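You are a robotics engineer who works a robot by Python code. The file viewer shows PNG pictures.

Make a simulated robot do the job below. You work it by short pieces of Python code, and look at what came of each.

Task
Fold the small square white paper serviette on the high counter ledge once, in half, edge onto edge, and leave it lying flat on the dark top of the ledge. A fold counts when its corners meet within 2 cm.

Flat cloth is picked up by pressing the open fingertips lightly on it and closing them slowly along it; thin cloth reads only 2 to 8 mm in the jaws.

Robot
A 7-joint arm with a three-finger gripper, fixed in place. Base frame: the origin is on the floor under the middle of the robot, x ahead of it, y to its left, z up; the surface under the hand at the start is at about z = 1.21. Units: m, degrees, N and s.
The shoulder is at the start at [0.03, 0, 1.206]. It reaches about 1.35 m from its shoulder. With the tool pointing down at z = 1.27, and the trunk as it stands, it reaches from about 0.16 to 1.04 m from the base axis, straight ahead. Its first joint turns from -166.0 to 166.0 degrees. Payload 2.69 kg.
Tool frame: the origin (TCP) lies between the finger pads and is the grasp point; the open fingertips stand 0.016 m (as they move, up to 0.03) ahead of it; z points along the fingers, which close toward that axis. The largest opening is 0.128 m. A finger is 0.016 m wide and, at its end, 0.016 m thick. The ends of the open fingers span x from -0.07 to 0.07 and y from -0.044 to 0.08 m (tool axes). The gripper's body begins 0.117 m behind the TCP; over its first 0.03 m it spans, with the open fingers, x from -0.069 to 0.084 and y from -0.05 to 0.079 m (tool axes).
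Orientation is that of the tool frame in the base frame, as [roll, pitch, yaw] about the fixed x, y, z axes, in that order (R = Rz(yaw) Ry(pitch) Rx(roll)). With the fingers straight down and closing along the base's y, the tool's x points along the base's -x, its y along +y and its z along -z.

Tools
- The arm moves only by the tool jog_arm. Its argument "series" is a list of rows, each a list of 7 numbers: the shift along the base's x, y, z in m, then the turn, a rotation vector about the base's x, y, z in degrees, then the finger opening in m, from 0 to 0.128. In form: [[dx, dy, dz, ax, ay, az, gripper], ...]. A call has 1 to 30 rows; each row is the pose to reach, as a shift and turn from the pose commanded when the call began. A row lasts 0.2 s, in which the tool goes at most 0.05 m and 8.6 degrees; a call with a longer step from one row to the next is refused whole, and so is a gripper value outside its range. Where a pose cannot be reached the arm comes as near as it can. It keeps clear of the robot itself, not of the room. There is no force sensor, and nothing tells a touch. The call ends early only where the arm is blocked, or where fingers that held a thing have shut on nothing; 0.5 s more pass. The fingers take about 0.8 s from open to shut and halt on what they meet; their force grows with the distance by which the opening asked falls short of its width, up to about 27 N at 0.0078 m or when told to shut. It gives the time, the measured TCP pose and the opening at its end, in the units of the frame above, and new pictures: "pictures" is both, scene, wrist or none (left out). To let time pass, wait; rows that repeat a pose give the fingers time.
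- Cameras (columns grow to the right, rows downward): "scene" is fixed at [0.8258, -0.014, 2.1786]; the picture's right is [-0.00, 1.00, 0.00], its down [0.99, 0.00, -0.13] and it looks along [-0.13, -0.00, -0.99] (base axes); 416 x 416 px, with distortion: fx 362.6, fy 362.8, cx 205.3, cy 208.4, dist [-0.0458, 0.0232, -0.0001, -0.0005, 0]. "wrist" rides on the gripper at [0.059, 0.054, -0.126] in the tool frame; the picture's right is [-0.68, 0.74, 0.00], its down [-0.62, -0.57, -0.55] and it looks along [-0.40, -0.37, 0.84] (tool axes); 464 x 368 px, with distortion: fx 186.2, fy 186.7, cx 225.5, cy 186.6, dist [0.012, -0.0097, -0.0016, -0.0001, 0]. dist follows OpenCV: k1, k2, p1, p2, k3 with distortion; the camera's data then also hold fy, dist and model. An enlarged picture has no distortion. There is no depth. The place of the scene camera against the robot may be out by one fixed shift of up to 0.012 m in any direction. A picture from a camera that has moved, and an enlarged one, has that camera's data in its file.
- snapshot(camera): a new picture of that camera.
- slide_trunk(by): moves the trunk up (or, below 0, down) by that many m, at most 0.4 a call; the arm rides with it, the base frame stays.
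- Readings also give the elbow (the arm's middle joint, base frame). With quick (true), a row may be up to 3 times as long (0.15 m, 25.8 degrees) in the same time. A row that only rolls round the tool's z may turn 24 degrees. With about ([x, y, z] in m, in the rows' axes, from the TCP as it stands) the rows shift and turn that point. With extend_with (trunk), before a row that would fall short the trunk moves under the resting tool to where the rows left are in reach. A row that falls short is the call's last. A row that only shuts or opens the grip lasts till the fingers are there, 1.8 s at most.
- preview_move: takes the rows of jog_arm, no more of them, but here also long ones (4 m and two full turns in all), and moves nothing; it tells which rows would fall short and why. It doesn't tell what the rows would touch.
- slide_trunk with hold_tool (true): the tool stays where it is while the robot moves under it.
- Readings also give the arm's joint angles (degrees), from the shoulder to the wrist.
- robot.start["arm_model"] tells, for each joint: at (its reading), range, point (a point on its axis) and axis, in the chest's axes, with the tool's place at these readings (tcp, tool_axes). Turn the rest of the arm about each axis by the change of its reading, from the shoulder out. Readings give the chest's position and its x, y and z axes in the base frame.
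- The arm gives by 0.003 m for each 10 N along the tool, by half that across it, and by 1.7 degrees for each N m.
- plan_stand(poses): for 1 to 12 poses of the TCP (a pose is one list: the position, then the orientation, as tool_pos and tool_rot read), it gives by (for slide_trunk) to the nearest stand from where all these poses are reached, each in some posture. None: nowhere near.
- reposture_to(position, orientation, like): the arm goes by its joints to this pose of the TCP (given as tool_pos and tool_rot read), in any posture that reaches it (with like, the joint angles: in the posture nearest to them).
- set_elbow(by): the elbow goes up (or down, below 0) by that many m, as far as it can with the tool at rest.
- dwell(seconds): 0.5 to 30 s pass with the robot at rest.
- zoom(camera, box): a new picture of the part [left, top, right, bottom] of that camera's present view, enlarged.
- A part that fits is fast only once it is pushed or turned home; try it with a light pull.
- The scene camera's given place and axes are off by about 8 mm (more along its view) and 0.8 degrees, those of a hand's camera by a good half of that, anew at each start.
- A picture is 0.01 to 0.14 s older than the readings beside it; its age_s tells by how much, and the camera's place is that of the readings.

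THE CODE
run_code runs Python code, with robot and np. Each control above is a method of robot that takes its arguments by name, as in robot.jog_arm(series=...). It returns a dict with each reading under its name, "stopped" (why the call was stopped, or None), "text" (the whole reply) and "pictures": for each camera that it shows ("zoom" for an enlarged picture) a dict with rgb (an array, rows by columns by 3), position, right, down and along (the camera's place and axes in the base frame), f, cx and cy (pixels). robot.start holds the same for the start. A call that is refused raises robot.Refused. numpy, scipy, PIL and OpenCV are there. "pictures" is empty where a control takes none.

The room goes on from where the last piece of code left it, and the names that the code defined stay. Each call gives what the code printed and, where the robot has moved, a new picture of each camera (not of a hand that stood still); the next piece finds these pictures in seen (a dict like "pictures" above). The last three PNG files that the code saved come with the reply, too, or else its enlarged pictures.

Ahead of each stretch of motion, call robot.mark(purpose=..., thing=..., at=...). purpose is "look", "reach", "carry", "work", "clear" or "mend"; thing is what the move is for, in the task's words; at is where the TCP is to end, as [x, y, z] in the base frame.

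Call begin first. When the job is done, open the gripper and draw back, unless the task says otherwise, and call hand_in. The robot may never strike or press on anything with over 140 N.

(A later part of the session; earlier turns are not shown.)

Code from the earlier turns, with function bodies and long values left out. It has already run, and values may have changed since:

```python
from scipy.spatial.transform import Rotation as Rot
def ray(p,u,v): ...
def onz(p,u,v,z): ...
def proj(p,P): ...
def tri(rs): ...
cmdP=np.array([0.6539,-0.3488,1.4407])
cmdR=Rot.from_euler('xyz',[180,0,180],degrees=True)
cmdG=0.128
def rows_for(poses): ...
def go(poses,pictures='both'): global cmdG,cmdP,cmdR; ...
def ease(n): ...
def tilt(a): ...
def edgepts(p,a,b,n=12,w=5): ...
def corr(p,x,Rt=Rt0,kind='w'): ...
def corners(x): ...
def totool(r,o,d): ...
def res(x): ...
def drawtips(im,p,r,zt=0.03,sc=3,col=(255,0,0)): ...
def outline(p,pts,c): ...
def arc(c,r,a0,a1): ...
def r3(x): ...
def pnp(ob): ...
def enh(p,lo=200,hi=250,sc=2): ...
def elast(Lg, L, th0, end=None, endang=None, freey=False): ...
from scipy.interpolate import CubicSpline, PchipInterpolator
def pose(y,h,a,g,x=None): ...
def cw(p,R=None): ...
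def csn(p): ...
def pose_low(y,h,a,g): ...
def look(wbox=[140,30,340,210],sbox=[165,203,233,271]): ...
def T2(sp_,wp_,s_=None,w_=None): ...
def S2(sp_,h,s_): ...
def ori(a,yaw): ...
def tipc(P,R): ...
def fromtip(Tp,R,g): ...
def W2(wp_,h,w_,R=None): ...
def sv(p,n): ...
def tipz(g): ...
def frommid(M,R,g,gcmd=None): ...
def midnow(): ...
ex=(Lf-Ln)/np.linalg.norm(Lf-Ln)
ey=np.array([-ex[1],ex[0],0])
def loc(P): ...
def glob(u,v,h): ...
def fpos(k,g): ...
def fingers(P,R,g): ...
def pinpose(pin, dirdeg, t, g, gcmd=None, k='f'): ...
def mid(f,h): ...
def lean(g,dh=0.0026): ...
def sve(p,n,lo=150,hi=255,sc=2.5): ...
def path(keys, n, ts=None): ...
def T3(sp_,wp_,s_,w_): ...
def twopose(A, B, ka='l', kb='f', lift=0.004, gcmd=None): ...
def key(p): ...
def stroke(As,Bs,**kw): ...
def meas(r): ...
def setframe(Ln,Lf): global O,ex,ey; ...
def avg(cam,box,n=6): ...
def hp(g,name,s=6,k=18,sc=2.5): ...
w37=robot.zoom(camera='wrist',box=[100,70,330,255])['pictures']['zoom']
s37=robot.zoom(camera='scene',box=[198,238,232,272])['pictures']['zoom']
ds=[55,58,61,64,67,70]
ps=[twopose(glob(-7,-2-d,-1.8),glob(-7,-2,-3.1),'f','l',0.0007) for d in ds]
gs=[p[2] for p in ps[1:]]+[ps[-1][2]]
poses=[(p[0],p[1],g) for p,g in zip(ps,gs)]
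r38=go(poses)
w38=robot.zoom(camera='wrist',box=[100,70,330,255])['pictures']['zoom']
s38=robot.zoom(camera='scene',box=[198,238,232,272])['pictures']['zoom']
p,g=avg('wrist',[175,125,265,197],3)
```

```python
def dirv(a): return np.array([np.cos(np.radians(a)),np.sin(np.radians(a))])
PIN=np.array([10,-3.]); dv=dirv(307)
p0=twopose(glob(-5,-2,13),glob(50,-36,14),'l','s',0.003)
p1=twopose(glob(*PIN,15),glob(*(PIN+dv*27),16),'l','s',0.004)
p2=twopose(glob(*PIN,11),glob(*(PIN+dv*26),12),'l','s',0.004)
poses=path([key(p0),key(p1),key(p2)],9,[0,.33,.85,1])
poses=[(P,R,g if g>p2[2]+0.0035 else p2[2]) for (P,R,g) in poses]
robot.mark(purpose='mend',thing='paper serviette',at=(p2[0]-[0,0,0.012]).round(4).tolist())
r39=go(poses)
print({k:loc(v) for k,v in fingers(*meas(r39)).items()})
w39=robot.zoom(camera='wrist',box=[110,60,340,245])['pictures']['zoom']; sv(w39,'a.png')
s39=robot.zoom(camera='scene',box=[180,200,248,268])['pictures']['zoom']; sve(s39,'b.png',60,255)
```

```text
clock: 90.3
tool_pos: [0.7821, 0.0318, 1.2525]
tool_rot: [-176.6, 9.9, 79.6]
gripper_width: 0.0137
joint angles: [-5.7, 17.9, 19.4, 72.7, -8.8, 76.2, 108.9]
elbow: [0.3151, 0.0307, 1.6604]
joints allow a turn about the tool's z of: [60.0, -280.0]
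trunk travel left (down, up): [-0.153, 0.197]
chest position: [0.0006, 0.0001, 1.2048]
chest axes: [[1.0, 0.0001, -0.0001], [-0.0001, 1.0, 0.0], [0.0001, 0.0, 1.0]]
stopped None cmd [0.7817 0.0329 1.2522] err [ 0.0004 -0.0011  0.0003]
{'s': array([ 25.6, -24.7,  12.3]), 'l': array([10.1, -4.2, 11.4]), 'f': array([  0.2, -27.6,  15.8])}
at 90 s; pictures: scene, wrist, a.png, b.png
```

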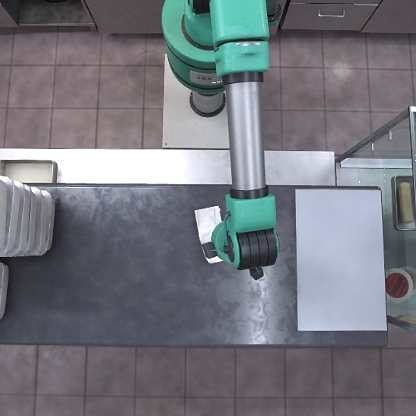

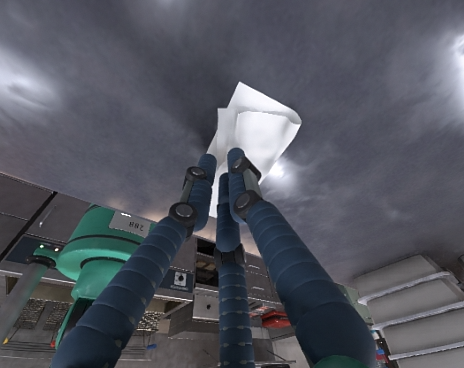

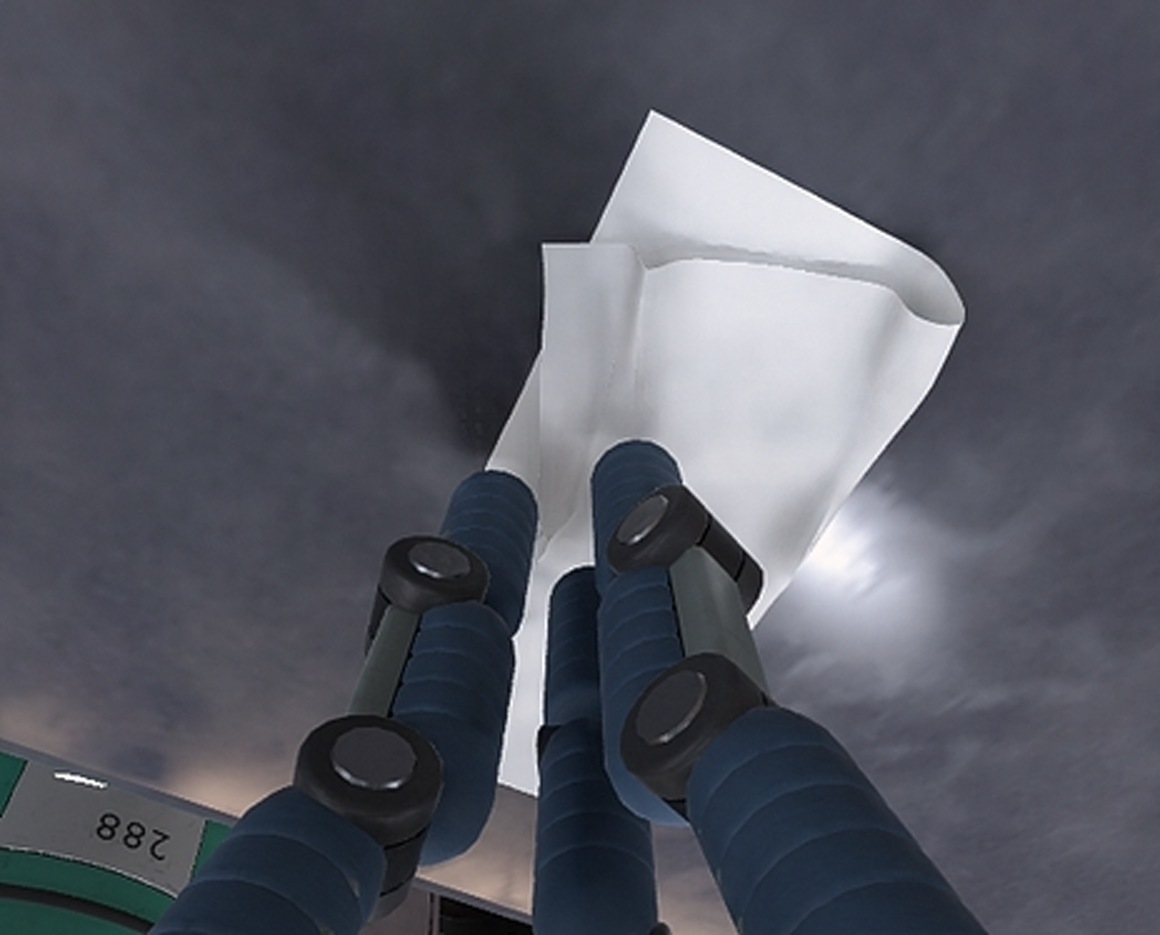

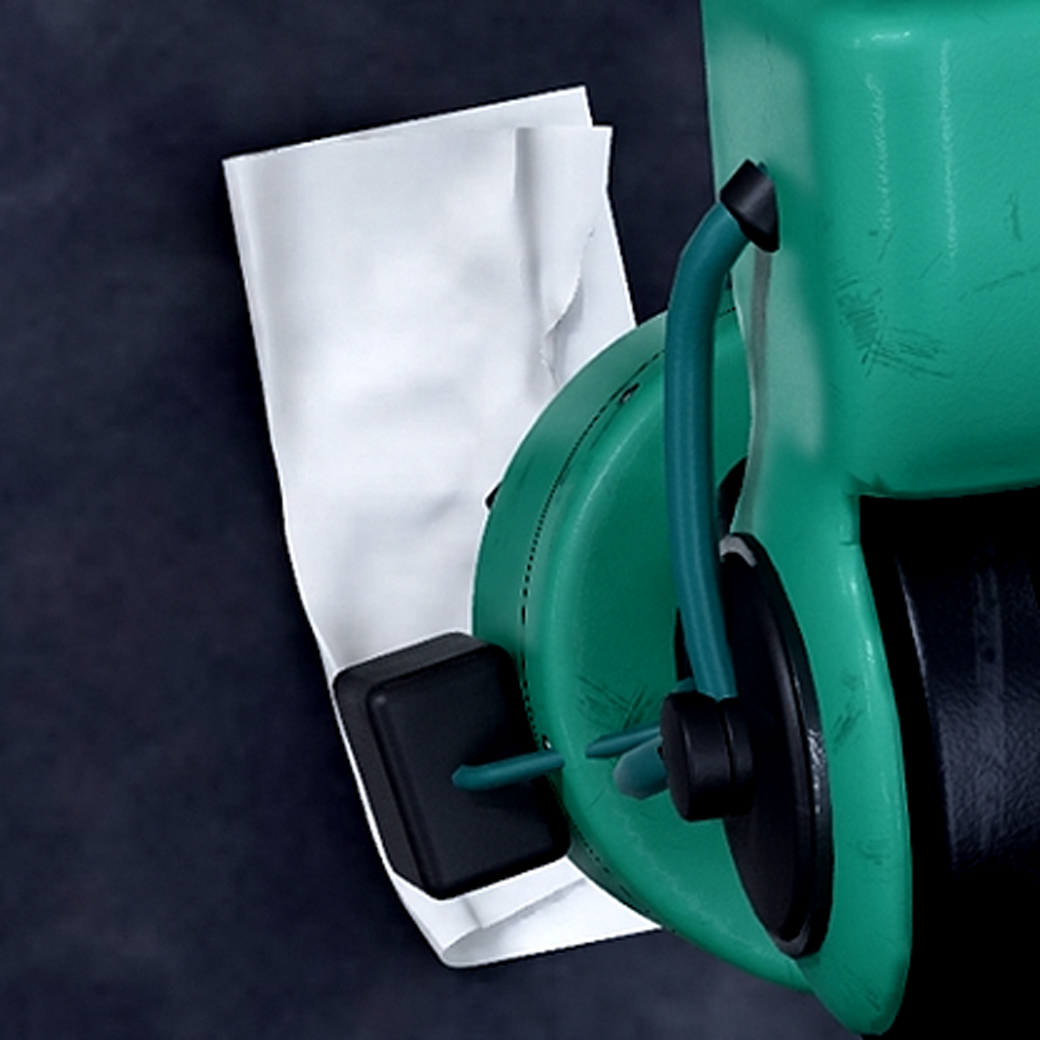

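```python
print(loc(S2((584,86),0,s39)),loc(S2((612,128),.003,s39)))
for nm,a_,h in (('low far',(652,109),0),('low edge',(485,470),0),('top far',(542,243),.003),('edge',(541,450),.003),('edge',(541,530),.003),('fold far',(964,318),.01)):
    print(nm,loc(W2(a_,h,w39)))
g0=cmdG; P0=PIN.copy(); PIN=np.array([7.5,-5.5])
poses=[]
for t in ease(3):
    Pn=P0+(PIN-P0)*min(1,1.4*t)
    poses.append(twopose(glob(*Pn,11-13.4*t),glob(*(Pn+dv*26),12-13.3*t),'l','s',0.004-0.002*t,gcmd=g0))
ds=[26,30,35,40,45,50,54]
poses+=stroke([(*PIN,-2.4)]*len(ds),[(*(PIN+dv*d),-1.3) for d in ds],ka='l',kb='s',lift=0.0025)
r40=go(poses)
print({k:loc(v) for k,v in fingers(*meas(r40)).items()})
w40=robot.zoom(camera='wrist',box=[110,60,340,245])['pictures']['zoom']; sv(w40,'a.png')
s40=robot.zoom(camera='scene',box=[180,200,248,268])['pictures']['zoom']; sve(s40,'b.png',60,255)
```

```text
[-74.5   0.3   0. ] [-65.7   3.5   3. ]
low far [77.5 -2.3  0. ]
low edge [10.3 -1.7  0. ]
top far [54.4  5.4  3. ]
edge [20.  -8.9  3. ]
edge [  3.4 -16.    3. ]
fold far [ 72.7 -60.6  10. ]
clock: 92.6
tool_pos: [0.7845, 0.011, 1.2414]
tool_rot: [-179.3, 2.9, 79.3]
gripper_width: 0.0469
joint angles: [-1.9, 15.2, 20.9, 75.6, -2.9, 69.6, 103.6]
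elbow: [0.3003, 0.0103, 1.6677]
joints allow a turn about the tool's z of: [60.0, -270.0]
trunk travel left (down, up): [-0.153, 0.197]
chest position: [0.0005, 0.0003, 1.2048]
chest axes: [[1.0, 0.0001, 0.0], [-0.0001, 1.0, -0.0002], [0.0, 0.0002, 1.0]]
stopped None cmd [0.7832 0.0115 1.2396] err [ 0.0013 -0.0005  0.0018]
{'s': array([ 41.4, -49.3,   0.4]), 'l': array([ 8.7, -5.8, -0.4]), 'f': array([-12.7, -55.8,   2.3])}
at 93 s; pictures: scene, wrist, a.png, b.png
```

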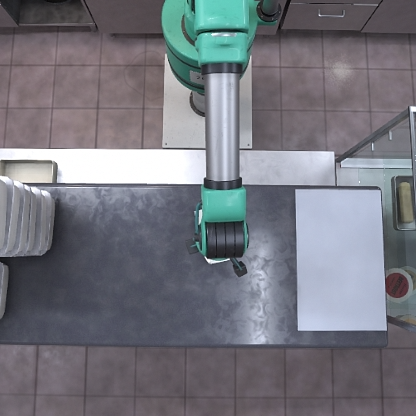

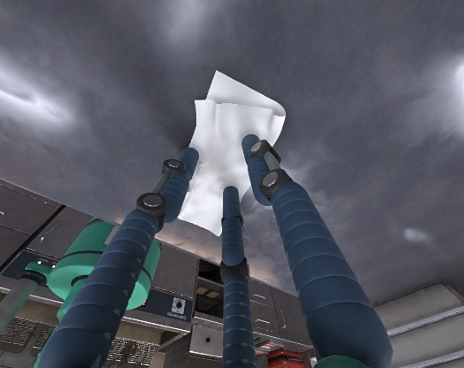

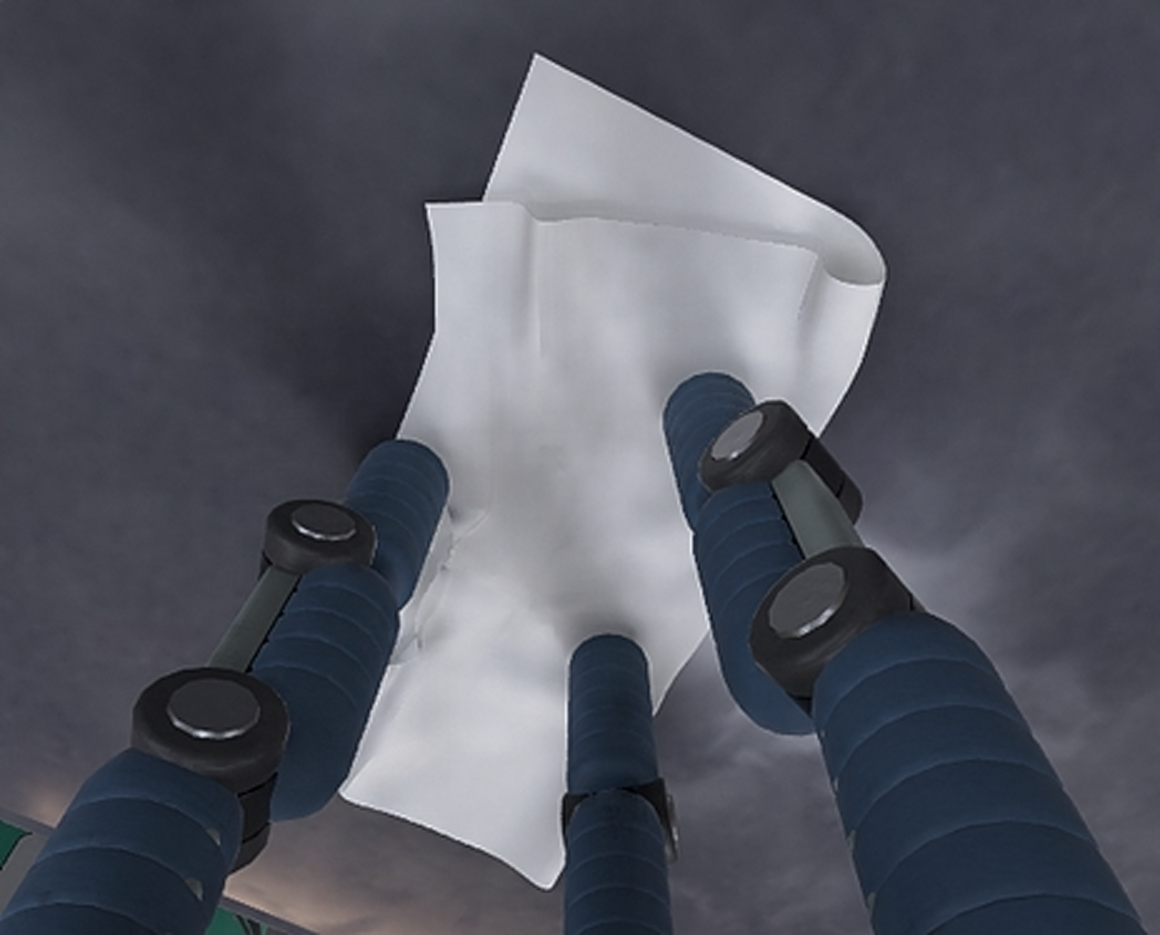

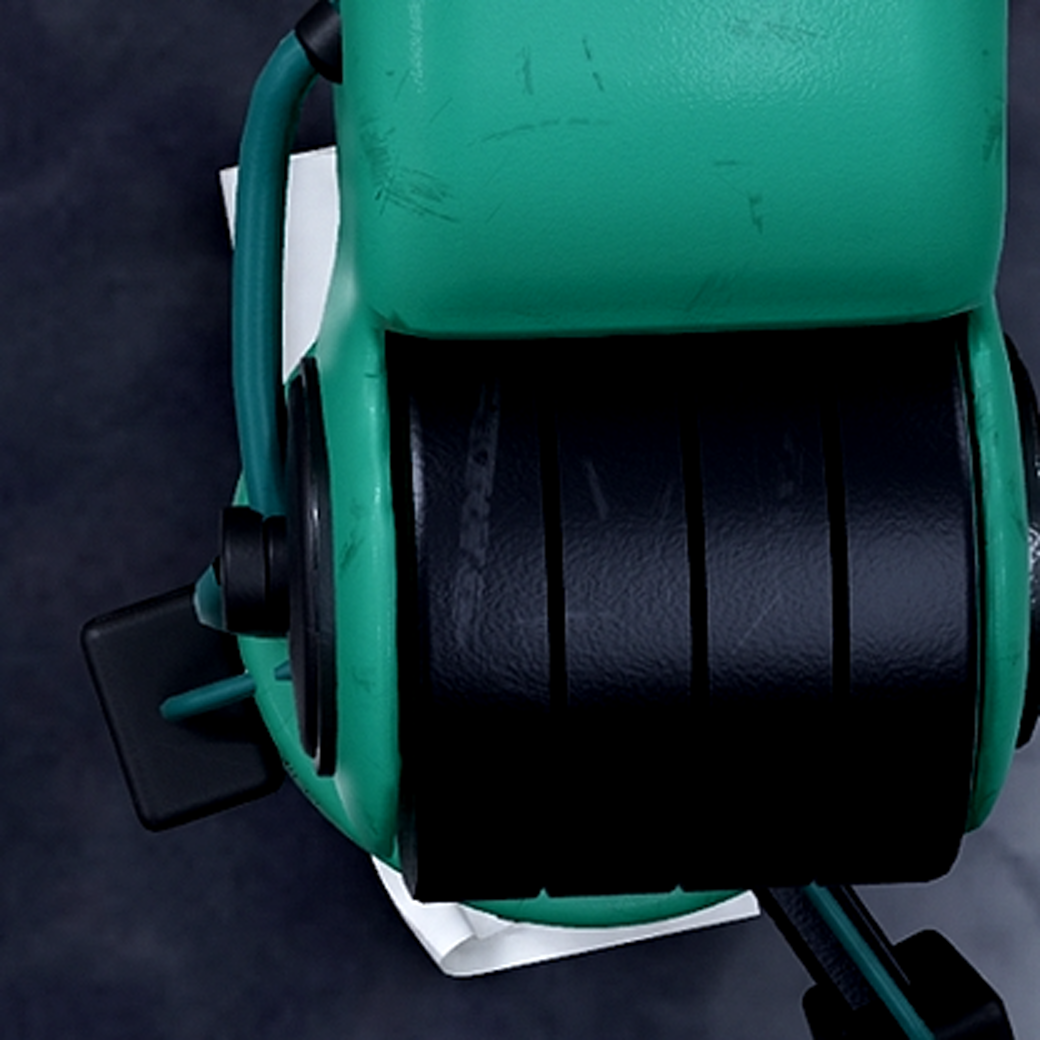

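```python
for nm,a_,h in (('low far',(535,53),0),('low edge',(397,438),0),('cross',(483,202),0),('cross',(435,332),0),('top far',(426,203),.003),('top far',(426,203),.007),('kink',(452,540),.004),('fold far',(885,275),.01),('fold near',(548,890),.009),('crease near',(342,792),.007)):
    print(nm,loc(W2(a_,h,w40)))
p,g=avg('wrist',[165,105,265,185],3); hp(g,'a.png',8,20)
sve(p,'b.png',80,220)
```

```text
low far [77.2 -0.4  0. ]
low edge [14.5 -0.7  0. ]
cross [56.2 -0.7  0. ]
cross [34.7 -0.6  0. ]
top far [53.3  6.9  3. ]
top far [54.3  6.8  7. ]
kink [  1.5 -16.    4. ]
fold far [ 73.5 -58.5  10. ]
fold near [-75.9 -68.3   9. ]
crease near [-65.8 -15.2   7. ]
at 93 s; pictures: a.png, b.png
```

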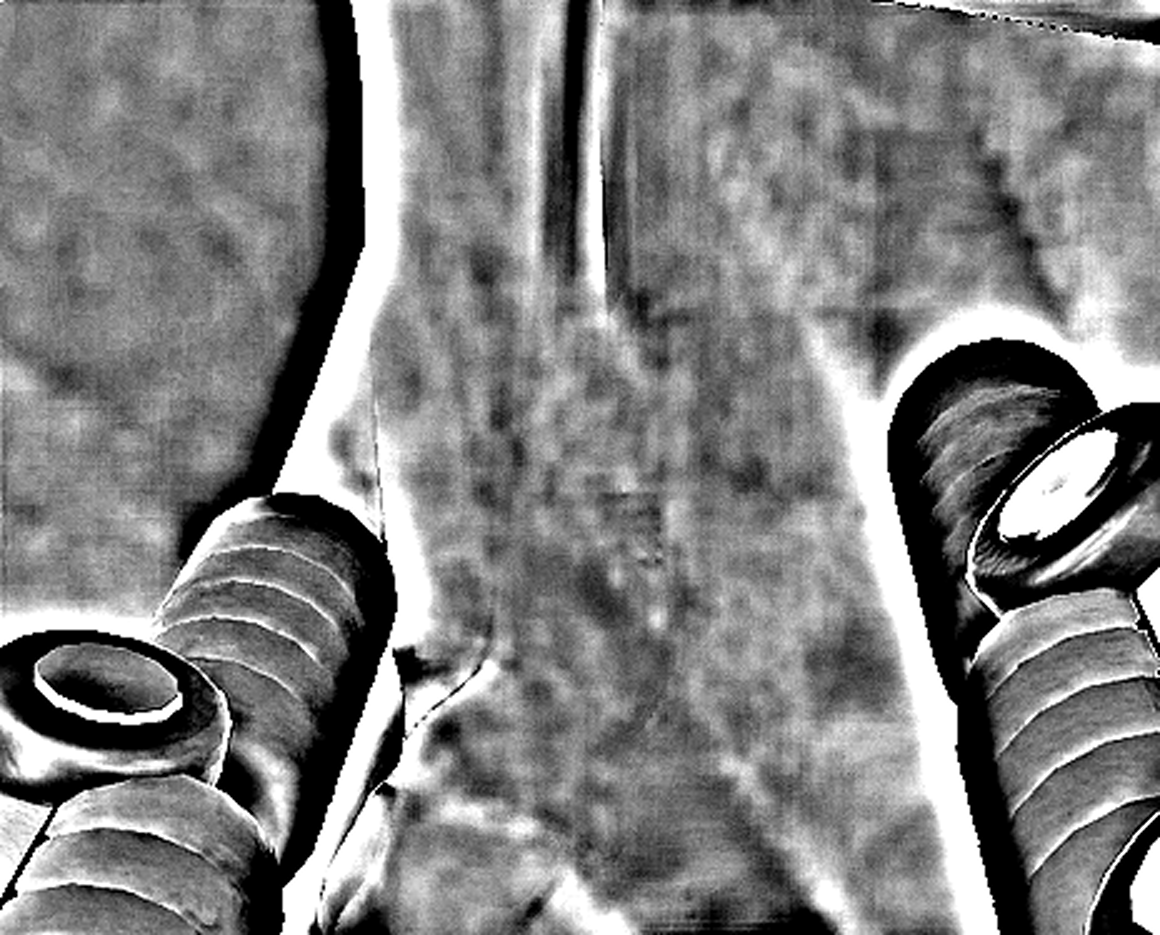

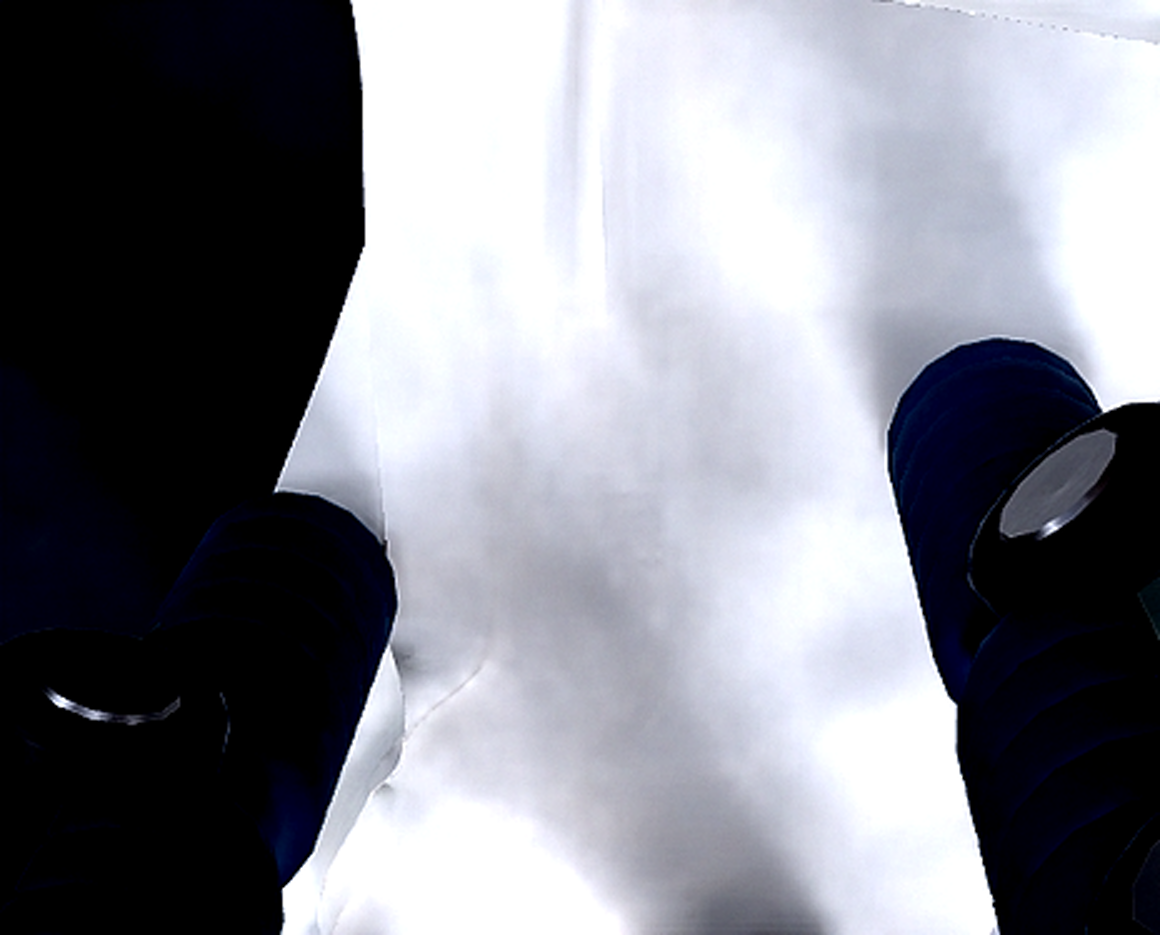

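```python
PIN=np.array([-9,-4.]); dv=dirv(323)
fl=fingers(cmdP,cmdR,cmdG)
p0=twopose(fl['l']+[0,0,.018],fl['s']+[0,0,.018],'l','s',0.002)
p1=twopose(glob(*PIN,17),glob(*(PIN+dv*35),19),'l','f',0.001)
p2=twopose(glob(*PIN,9),glob(*(PIN+dv*35),11.2),'l','f',0.001)
poses=path([key(p0),key(p1),key(p2)],12,[0,.22,.85,1])
poses=[(P,R,g if g>p2[2]+0.0035 else p2[2]) for (P,R,g) in poses]
robot.mark(purpose='mend',thing='paper serviette',at=(p2[0]-[0,0,0.01]).round(4).tolist())
r41=go(poses)
print({k:loc(v) for k,v in fingers(*meas(r41)).items()})
w41=robot.zoom(camera='wrist',box=[110,80,340,265])['pictures']['zoom']; sv(w41,'a.png')
s41=robot.zoom(camera='scene',box=[180,200,248,268])['pictures']['zoom']; sve(s41,'b.png',60,255)
```

```text
Traceback (most recent call last):
  File "code69", line 10, in <module>
    r41=go(poses)
  File "code3", line 10, in go
    r=robot.jog_arm(series=rows,pictures=pictures)
Refused: the rows must be a list of 1 to 30 entries
at 93 s; pictures: none, as the robot has not moved
```

```python
def path2(keys,ts=None,vrot=7.0,vlin=0.010,vg=0.02):
    ks=[(tipc(cmdP,cmdR),cmdR,cmdG)]+keys
    ts=np.linspace(0,1,len(ks)) if ts is None else ts
    K=np.array([[*k[0],*(k[1]*cmdR.inv()).as_rotvec(),k[2]] for k in ks]); sp=PchipInterpolator(ts,K)
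    tt=np.linspace(0,1,400); D=np.diff(sp(tt),axis=0)
    c=np.r_[0,np.cumsum(np.max([np.linalg.norm(D[:,:3],axis=1)/vlin,np.degrees(np.linalg.norm(D[:,3:6],axis=1))/vrot,abs(D[:,6])/vg],0))]
    n=int(np.ceil(c[-1]+1.2)); w=np.ones(n); w[0]=0.45; w[-1]=0.35
    t=np.interp(np.cumsum(w)/w.sum()*c[-1],c,tt)
    return [fromtip(sp(x)[:3],Rot.from_rotvec(sp(x)[3:6])*cmdR,float(sp(x)[6])) for x in t]
k0=key(p0); k0=(k0[0],Rot.from_rotvec([0,0,6],degrees=True)*k0[1],k0[2])
poses=path2([k0,key(p1),key(p2)],[0,.22,.85,1])
poses=[(P,R,g if g>p2[2]+0.0035 else p2[2]) for (P,R,g) in poses]; print(len(poses))
r41=go(poses)
print({k:loc(v) for k,v in fingers(*meas(r41)).items()})
w41=robot.zoom(camera='wrist',box=[110,80,340,265])['pictures']['zoom']; sv(w41,'a.png')
s41=robot.zoom(camera='scene',box=[180,200,248,268])['pictures']['zoom']; sve(s41,'b.png',60,255)
```

```text
14
clock: 95.7
tool_pos: [0.772, 0.0398, 1.252]
tool_rot: [178.2, 3.5, 155.5]
gripper_width: 0.0246
joint angles: [-3.0, 10.7, 22.0, 79.7, 0.0, 63.7, 27.4]
elbow: [0.2693, 0.0097, 1.683]
joints allow a turn about the tool's z of: [140.0, -200.0]
trunk travel left (down, up): [-0.153, 0.197]
chest position: [0.0008, 0.0001, 1.2048]
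chest axes: [[1.0, 0.0001, -0.0003], [-0.0001, 1.0, 0.0], [0.0003, 0.0, 1.0]]
stopped None cmd [0.7738 0.039  1.2509] err [-0.0018  0.0008  0.0011]
{'s': array([21.6, 11. , 12.2]), 'l': array([-10.7,  -2.8,  10.2]), 'f': array([ 17.4, -23.9,  12.3])}
at 96 s; pictures: scene, wrist, a.png, b.png
```

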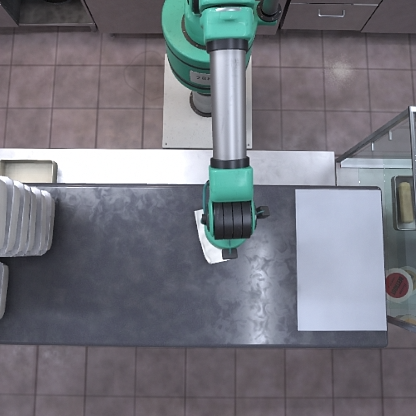

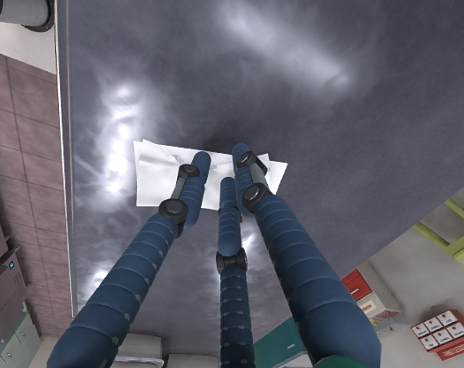

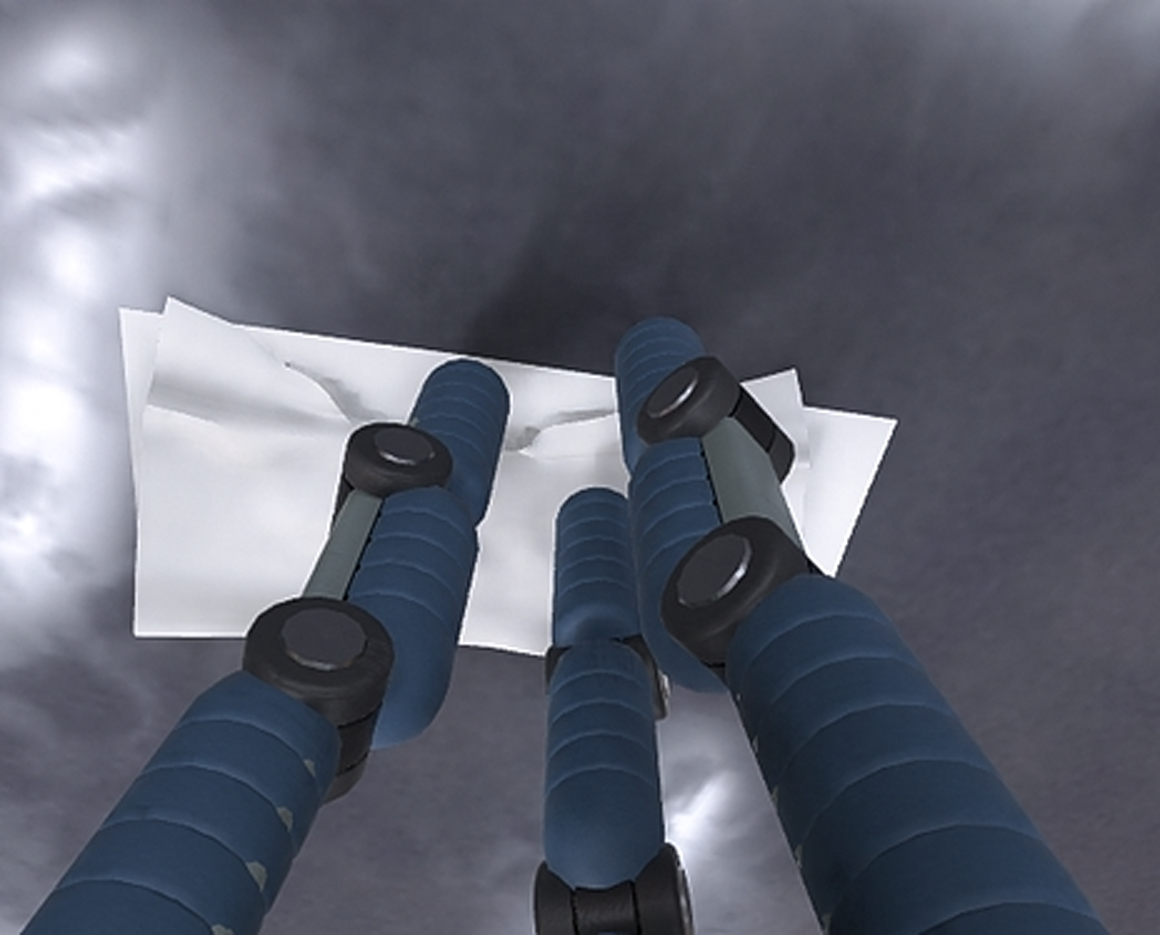

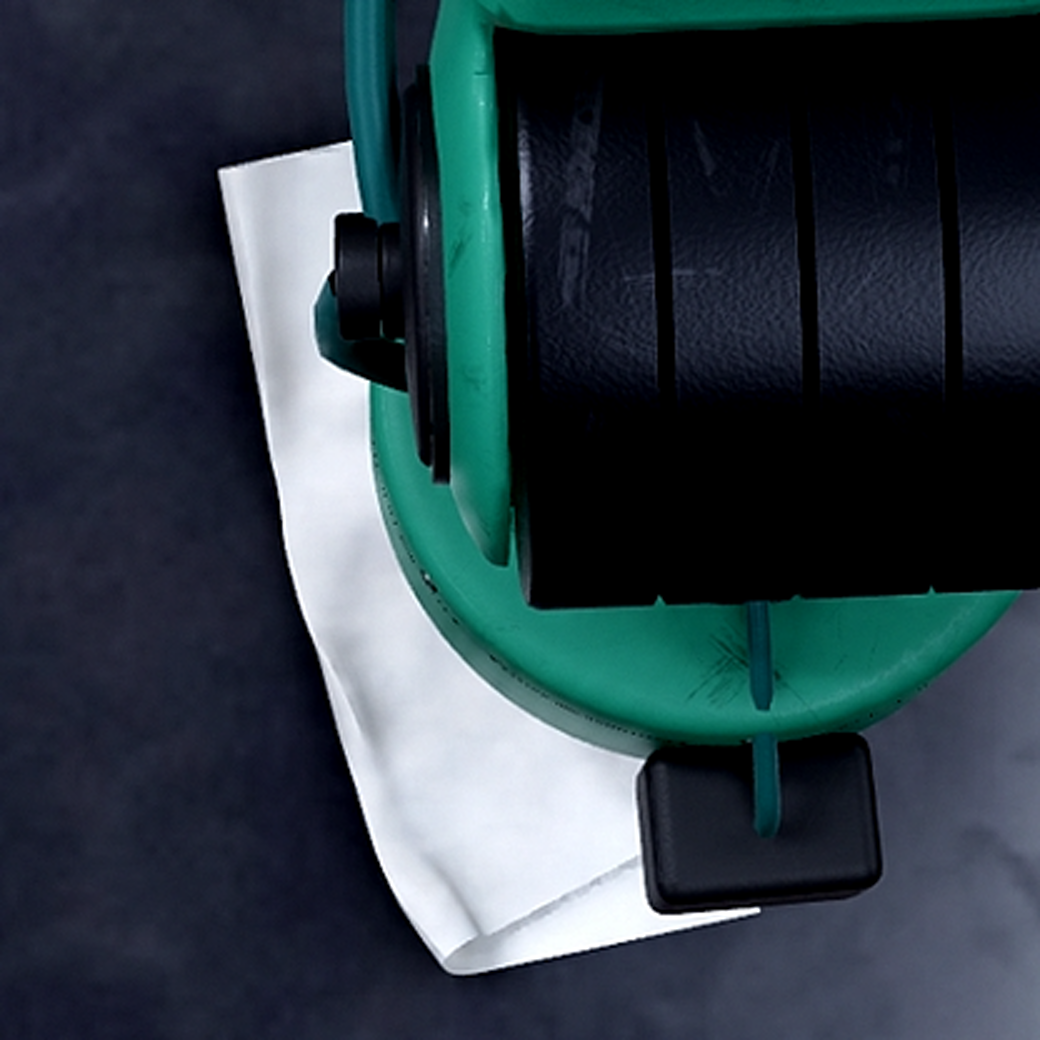

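```python
for nm,a_,h in (('low near',(119,308),0),('low far',(897,420),0),('top near',(168,296),.003),('top far',(795,369),.003),('kink',(520,452),.004)):
    print(nm,loc(W2(a_,h,w41)))
g0=cmdG
poses=[twopose(glob(*PIN,9-11*t),glob(*(PIN+dv*35),11.2-11*t),'l','f',0.001,gcmd=g0) for t in ease(3)]
ds=[35,39,44,49,54,59,64,68]
poses+=stroke([(*PIN,-2.0)]*len(ds),[(*(PIN+dv*d),0.2+(d-35)*0.008) for d in ds],ka='l',kb='f',lift=0.0015)
r42=go(poses)
print({k:loc(v) for k,v in fingers(*meas(r42)).items()})
w42=robot.zoom(camera='wrist',box=[90,80,320,265])['pictures']['zoom']; sv(w42,'a.png')
s42=robot.zoom(camera='scene',box=[180,200,248,268])['pictures']['zoom']; sve(s42,'b.png',60,255)
```

```text
low near [-70.9  -1.6   0. ]
low far [77.1 -0.2  0. ]
top near [-61.5   3.4   3. ]
top far [51.8  8.3  3. ]
kink [  3.3 -17.1   4. ]
clock: 98.2
tool_pos: [0.7928, 0.041, 1.2422]
tool_rot: [178.6, 1.9, 155.4]
gripper_width: 0.0625
joint angles: [-2.9, 14.2, 21.3, 76.5, 0.5, 65.6, 27.3]
elbow: [0.2928, 0.014, 1.6715]
joints allow a turn about the tool's z of: [140.0, -200.0]
trunk travel left (down, up): [-0.153, 0.197]
chest position: [0.0003, 0.0001, 1.2048]
chest axes: [[1.0, 0.0001, 0.0002], [-0.0001, 1.0, 0.0], [-0.0002, 0.0, 1.0]]
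stopped None cmd [0.7936 0.0406 1.2395] err [-0.0008  0.0004  0.0027]
{'s': array([52.7, 23.1,  3.3]), 'l': array([-9.8, -3.4,  0.8]), 'f': array([ 44.5, -44.3,   3. ])}
at 98 s; pictures: scene, wrist, a.png, b.png
```

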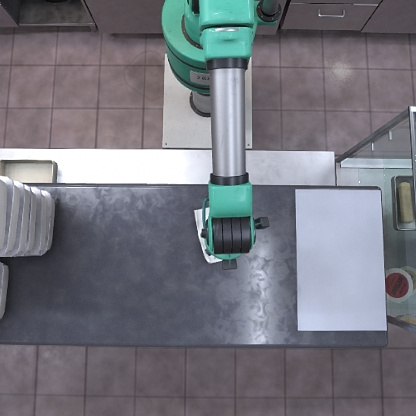

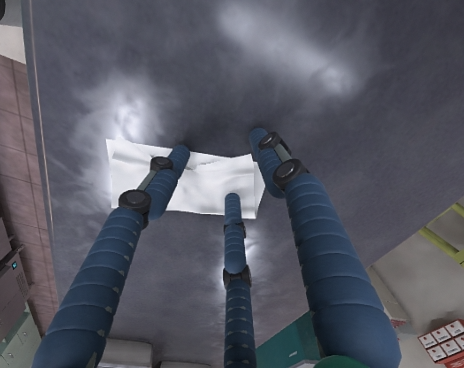

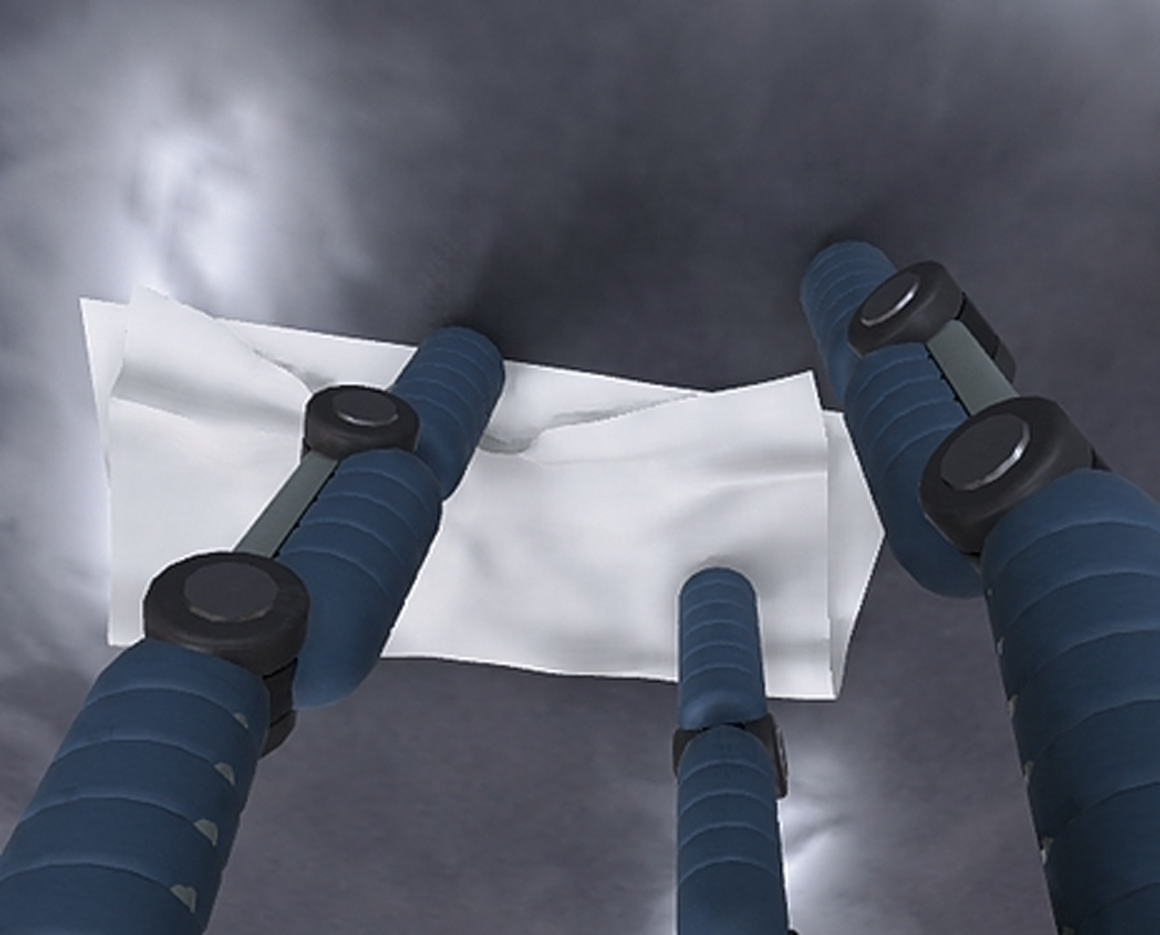

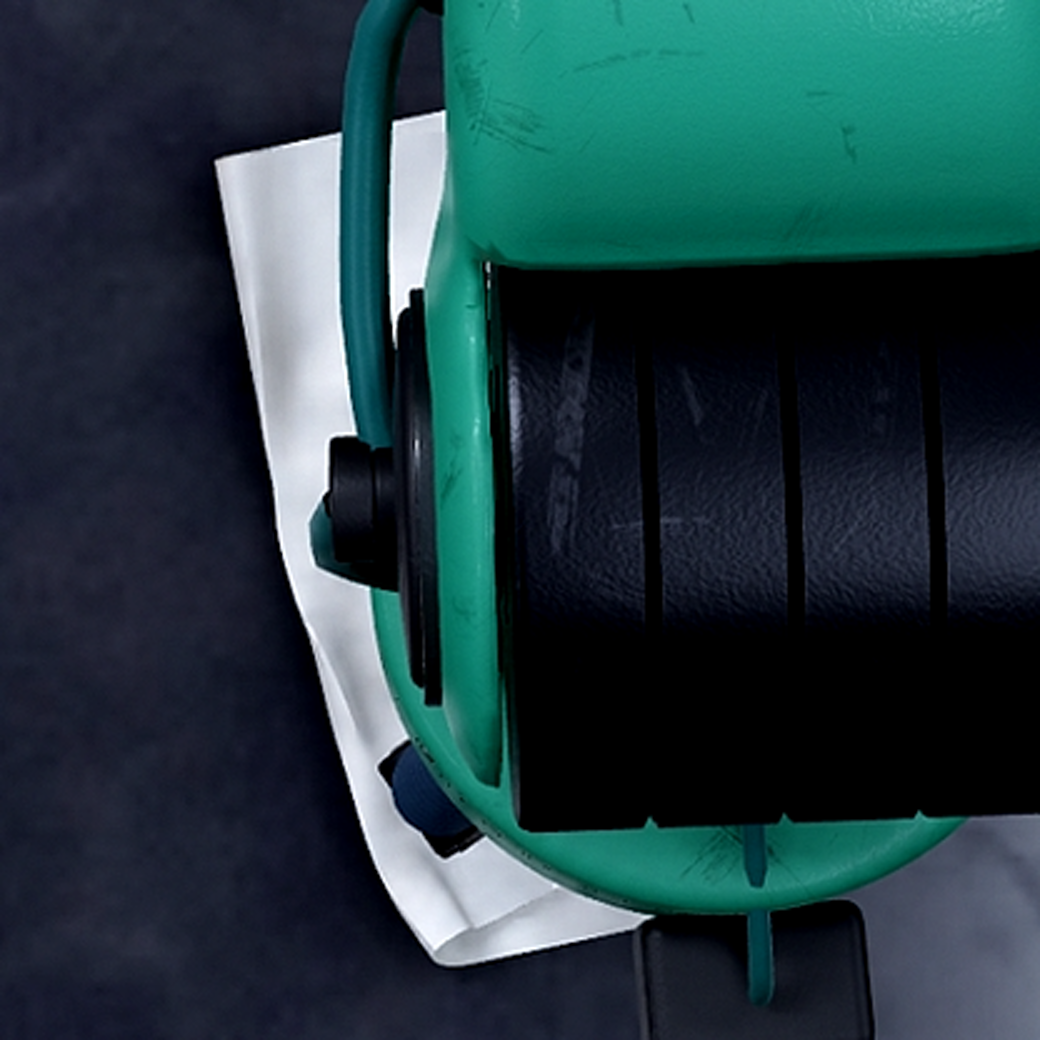

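```python
def gaps(w,ln,le,tn,tf,extra=()):
    A=W2(ln,0,w); B=W2(le,0,w); e=(B-A)/np.linalg.norm(B-A); n=np.array([-e[1],e[0],0]); F=A+e*0.1485
    f_=lambda P,Q:(np.array([(P-Q)@e,(P-Q)@n])*1000).round(1)
    print('low near',loc(A),'low far',loc(F),'near gap',f_(W2(tn,.003,w),A),'far gap',f_(W2(tf,.003,w),F),'top far at',loc(W2(tf,.003,w)))
    for q,h in extra: print(f_(W2(q,h,w),(A+F)/2))
gaps(w41,(119,308),(897,420),(168,296),(795,369),[((520,452),.004)])
gaps(w42,(79,297),(843,412),(139,284),(812,371),[((520,453),.004),((836,699),.01),((108,644),.009)])
```

```text
low near [-70.9  -1.5   0. ] low far [77.6 -0.   0. ] near gap [9.5 4.9] far gap [-25.6   8.7] top far at [51.9  8.4  3. ]
[ -0.2 -16.2]
low near [-72.6  -2.8   0. ] low far [75.9 -1.4  0. ] near gap [11.4  5.2] far gap [-23.8   8.2] top far at [52.   6.6  3. ]
[  1.1 -15.9]
[ 72.8 -61.5]
[-75.9 -69.3]
at 98 s; pictures: none, as the robot has not moved
```

```python
ds=[68,71,74,77,80,83]
poses=stroke([(*PIN,-3.4)]*len(ds),[(*(PIN+dv*d),-3.9) for d in ds],ka='l',kb='f',lift=0.0025)
r43=go(poses)
print({k:loc(v) for k,v in fingers(*meas(r43)).items()})
w43=robot.zoom(camera='wrist',box=[90,80,320,265])['pictures']['zoom']; sv(w43,'a.png')
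s43=robot.zoom(camera='scene',box=[180,200,248,268])['pictures']['zoom']; sve(s43,'b.png',60,255)
```

```text
clock: 99.5
tool_pos: [0.803, 0.0418, 1.2395]
tool_rot: [178.2, -0.5, 155.4]
gripper_width: 0.0808
joint angles: [-2.4, 16.7, 20.5, 74.2, 1.9, 68.2, 26.2]
elbow: [0.3121, 0.011, 1.6592]
joints allow a turn about the tool's z of: [140.0, -190.0]
trunk travel left (down, up): [-0.153, 0.197]
chest position: [0.0001, 0.0001, 1.2048]
chest axes: [[1.0, 0.0001, 0.0003], [-0.0001, 1.0, 0.0], [-0.0003, 0.0, 1.0]]
stopped None cmd [0.8033 0.0407 1.2351] err [-0.0003  0.0011  0.0044]
{'s': array([67.5, 29.9,  3.2]), 'l': array([-9.6, -2.9,  1.3]), 'f': array([ 57.3, -53.3,   0.5])}
at 100 s; pictures: scene, wrist, a.png, b.png
```

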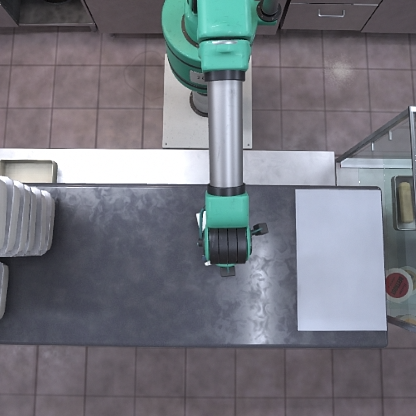

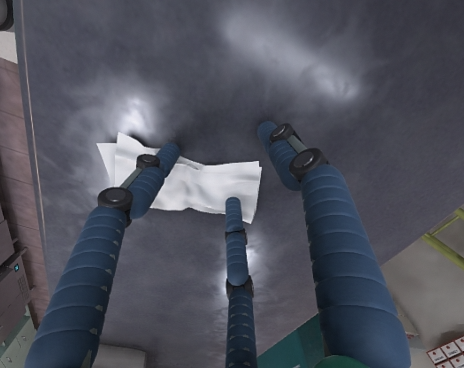

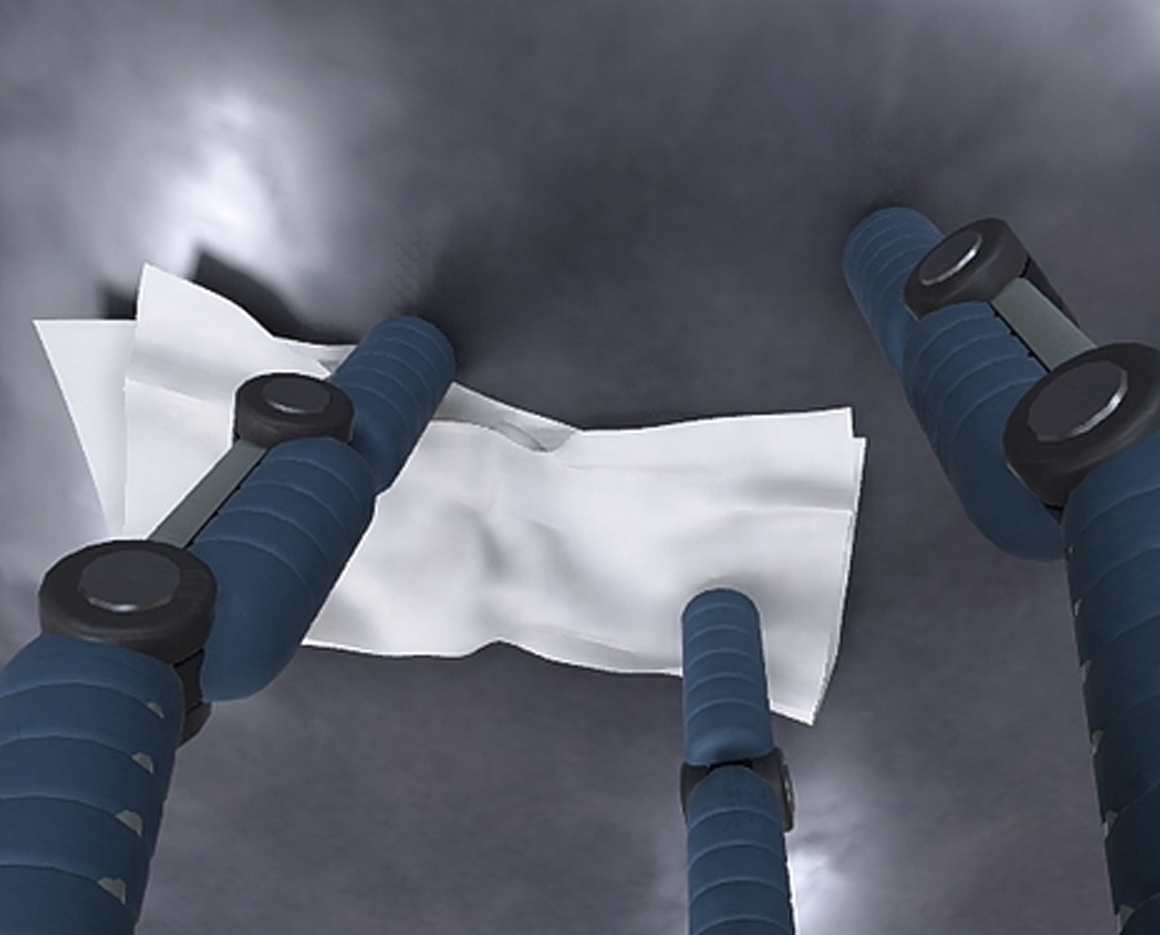

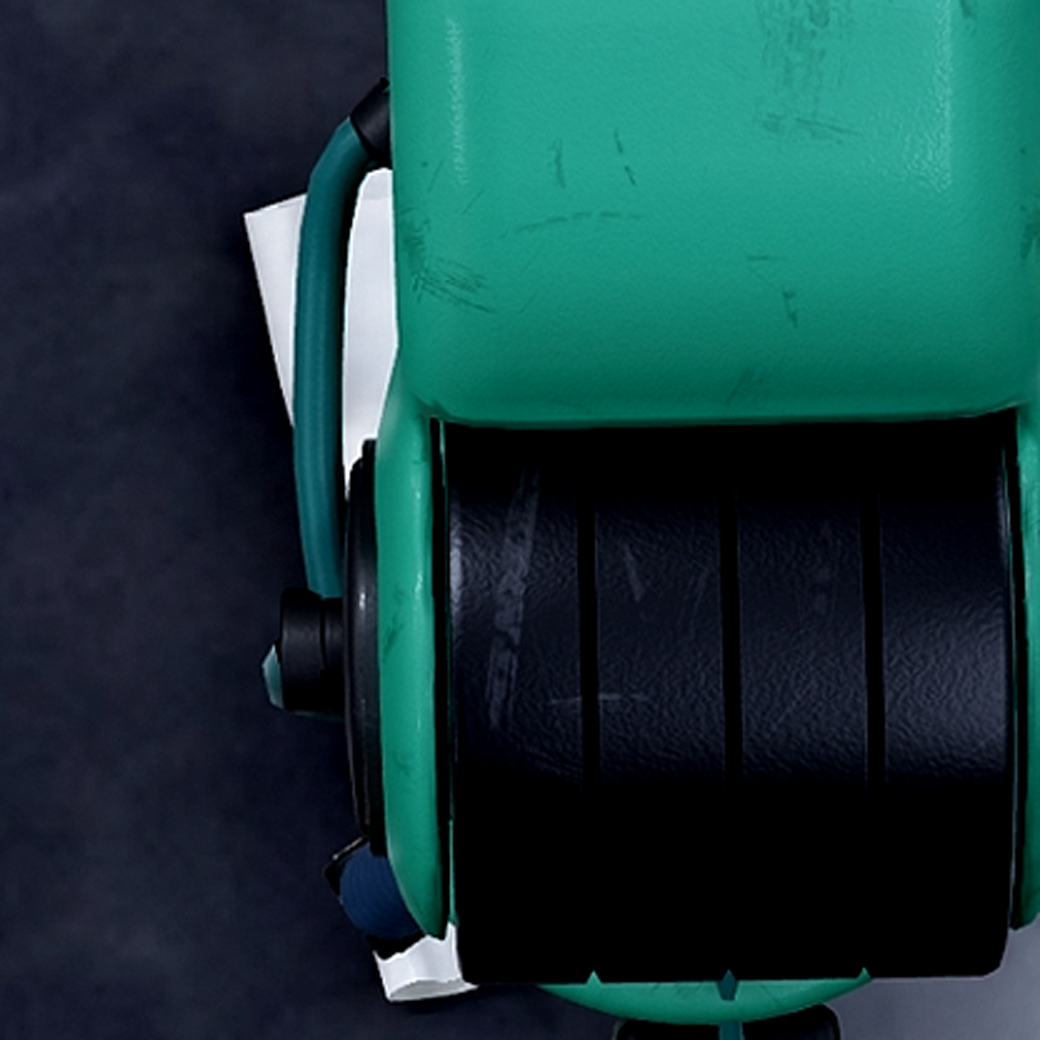

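```python
for nm,a_,h in (('low near',(33,320),.008),('top near',(146,263),.012),('low far',(867,438),.003),('top far',(851,407),.006),('kink',(548,452),.004),('fold notch',(500,640),.005),('fold far',(812,724),.008)):
    print(nm,loc(W2(a_,h,w43)))
T0=tipc(cmdP,cmdR)
poses=path2([(T0+[0,0,0.012],cmdR,cmdG),(T0+[0,0,0.030]-ex*0.018+ey*0.004,cmdR,cmdG)],vlin=0.011)
robot.mark(purpose='clear',thing='paper serviette',at=poses[-1][0].round(4).tolist())
r44=go(poses)
w44=robot.zoom(camera='wrist',box=[100,80,320,257])['pictures']['zoom']; sv(w44,'a.png')
s44=robot.zoom(camera='scene',box=[180,200,248,268])['pictures']['zoom']; sve(s44,'b.png',60,255)
```

```text
low near [-67.8  -5.1   8. ]
top near [-46.9   9.4  12. ]
low far [73.  -3.2  3. ]
top far [67.6  3.4  6. ]
kink [ 16.5 -15.9   4. ]
fold notch [ 11.6 -59.7   5. ]
fold far [ 79.1 -68.2   8. ]
clock: 100.9
tool_pos: [0.7856, 0.0424, 1.2657]
tool_rot: [177.9, -0.3, 155.4]
gripper_width: 0.0801
joint angles: [-2.4, 14.1, 20.1, 75.7, 2.1, 69.5, 26.3]
elbow: [0.2904, 0.0129, 1.6758]
joints allow a turn about the tool's z of: [140.0, -190.0]
trunk travel left (down, up): [-0.153, 0.197]
chest position: [0.0007, 0.0001, 1.2048]
chest axes: [[1.0, 0.0001, -0.0002], [-0.0001, 1.0, 0.0], [0.0002, 0.0, 1.0]]
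stopped None cmd [0.7848 0.0408 1.2651] err [0.0008 0.0016 0.0006]
at 101 s; pictures: scene, wrist, a.png, b.png
```

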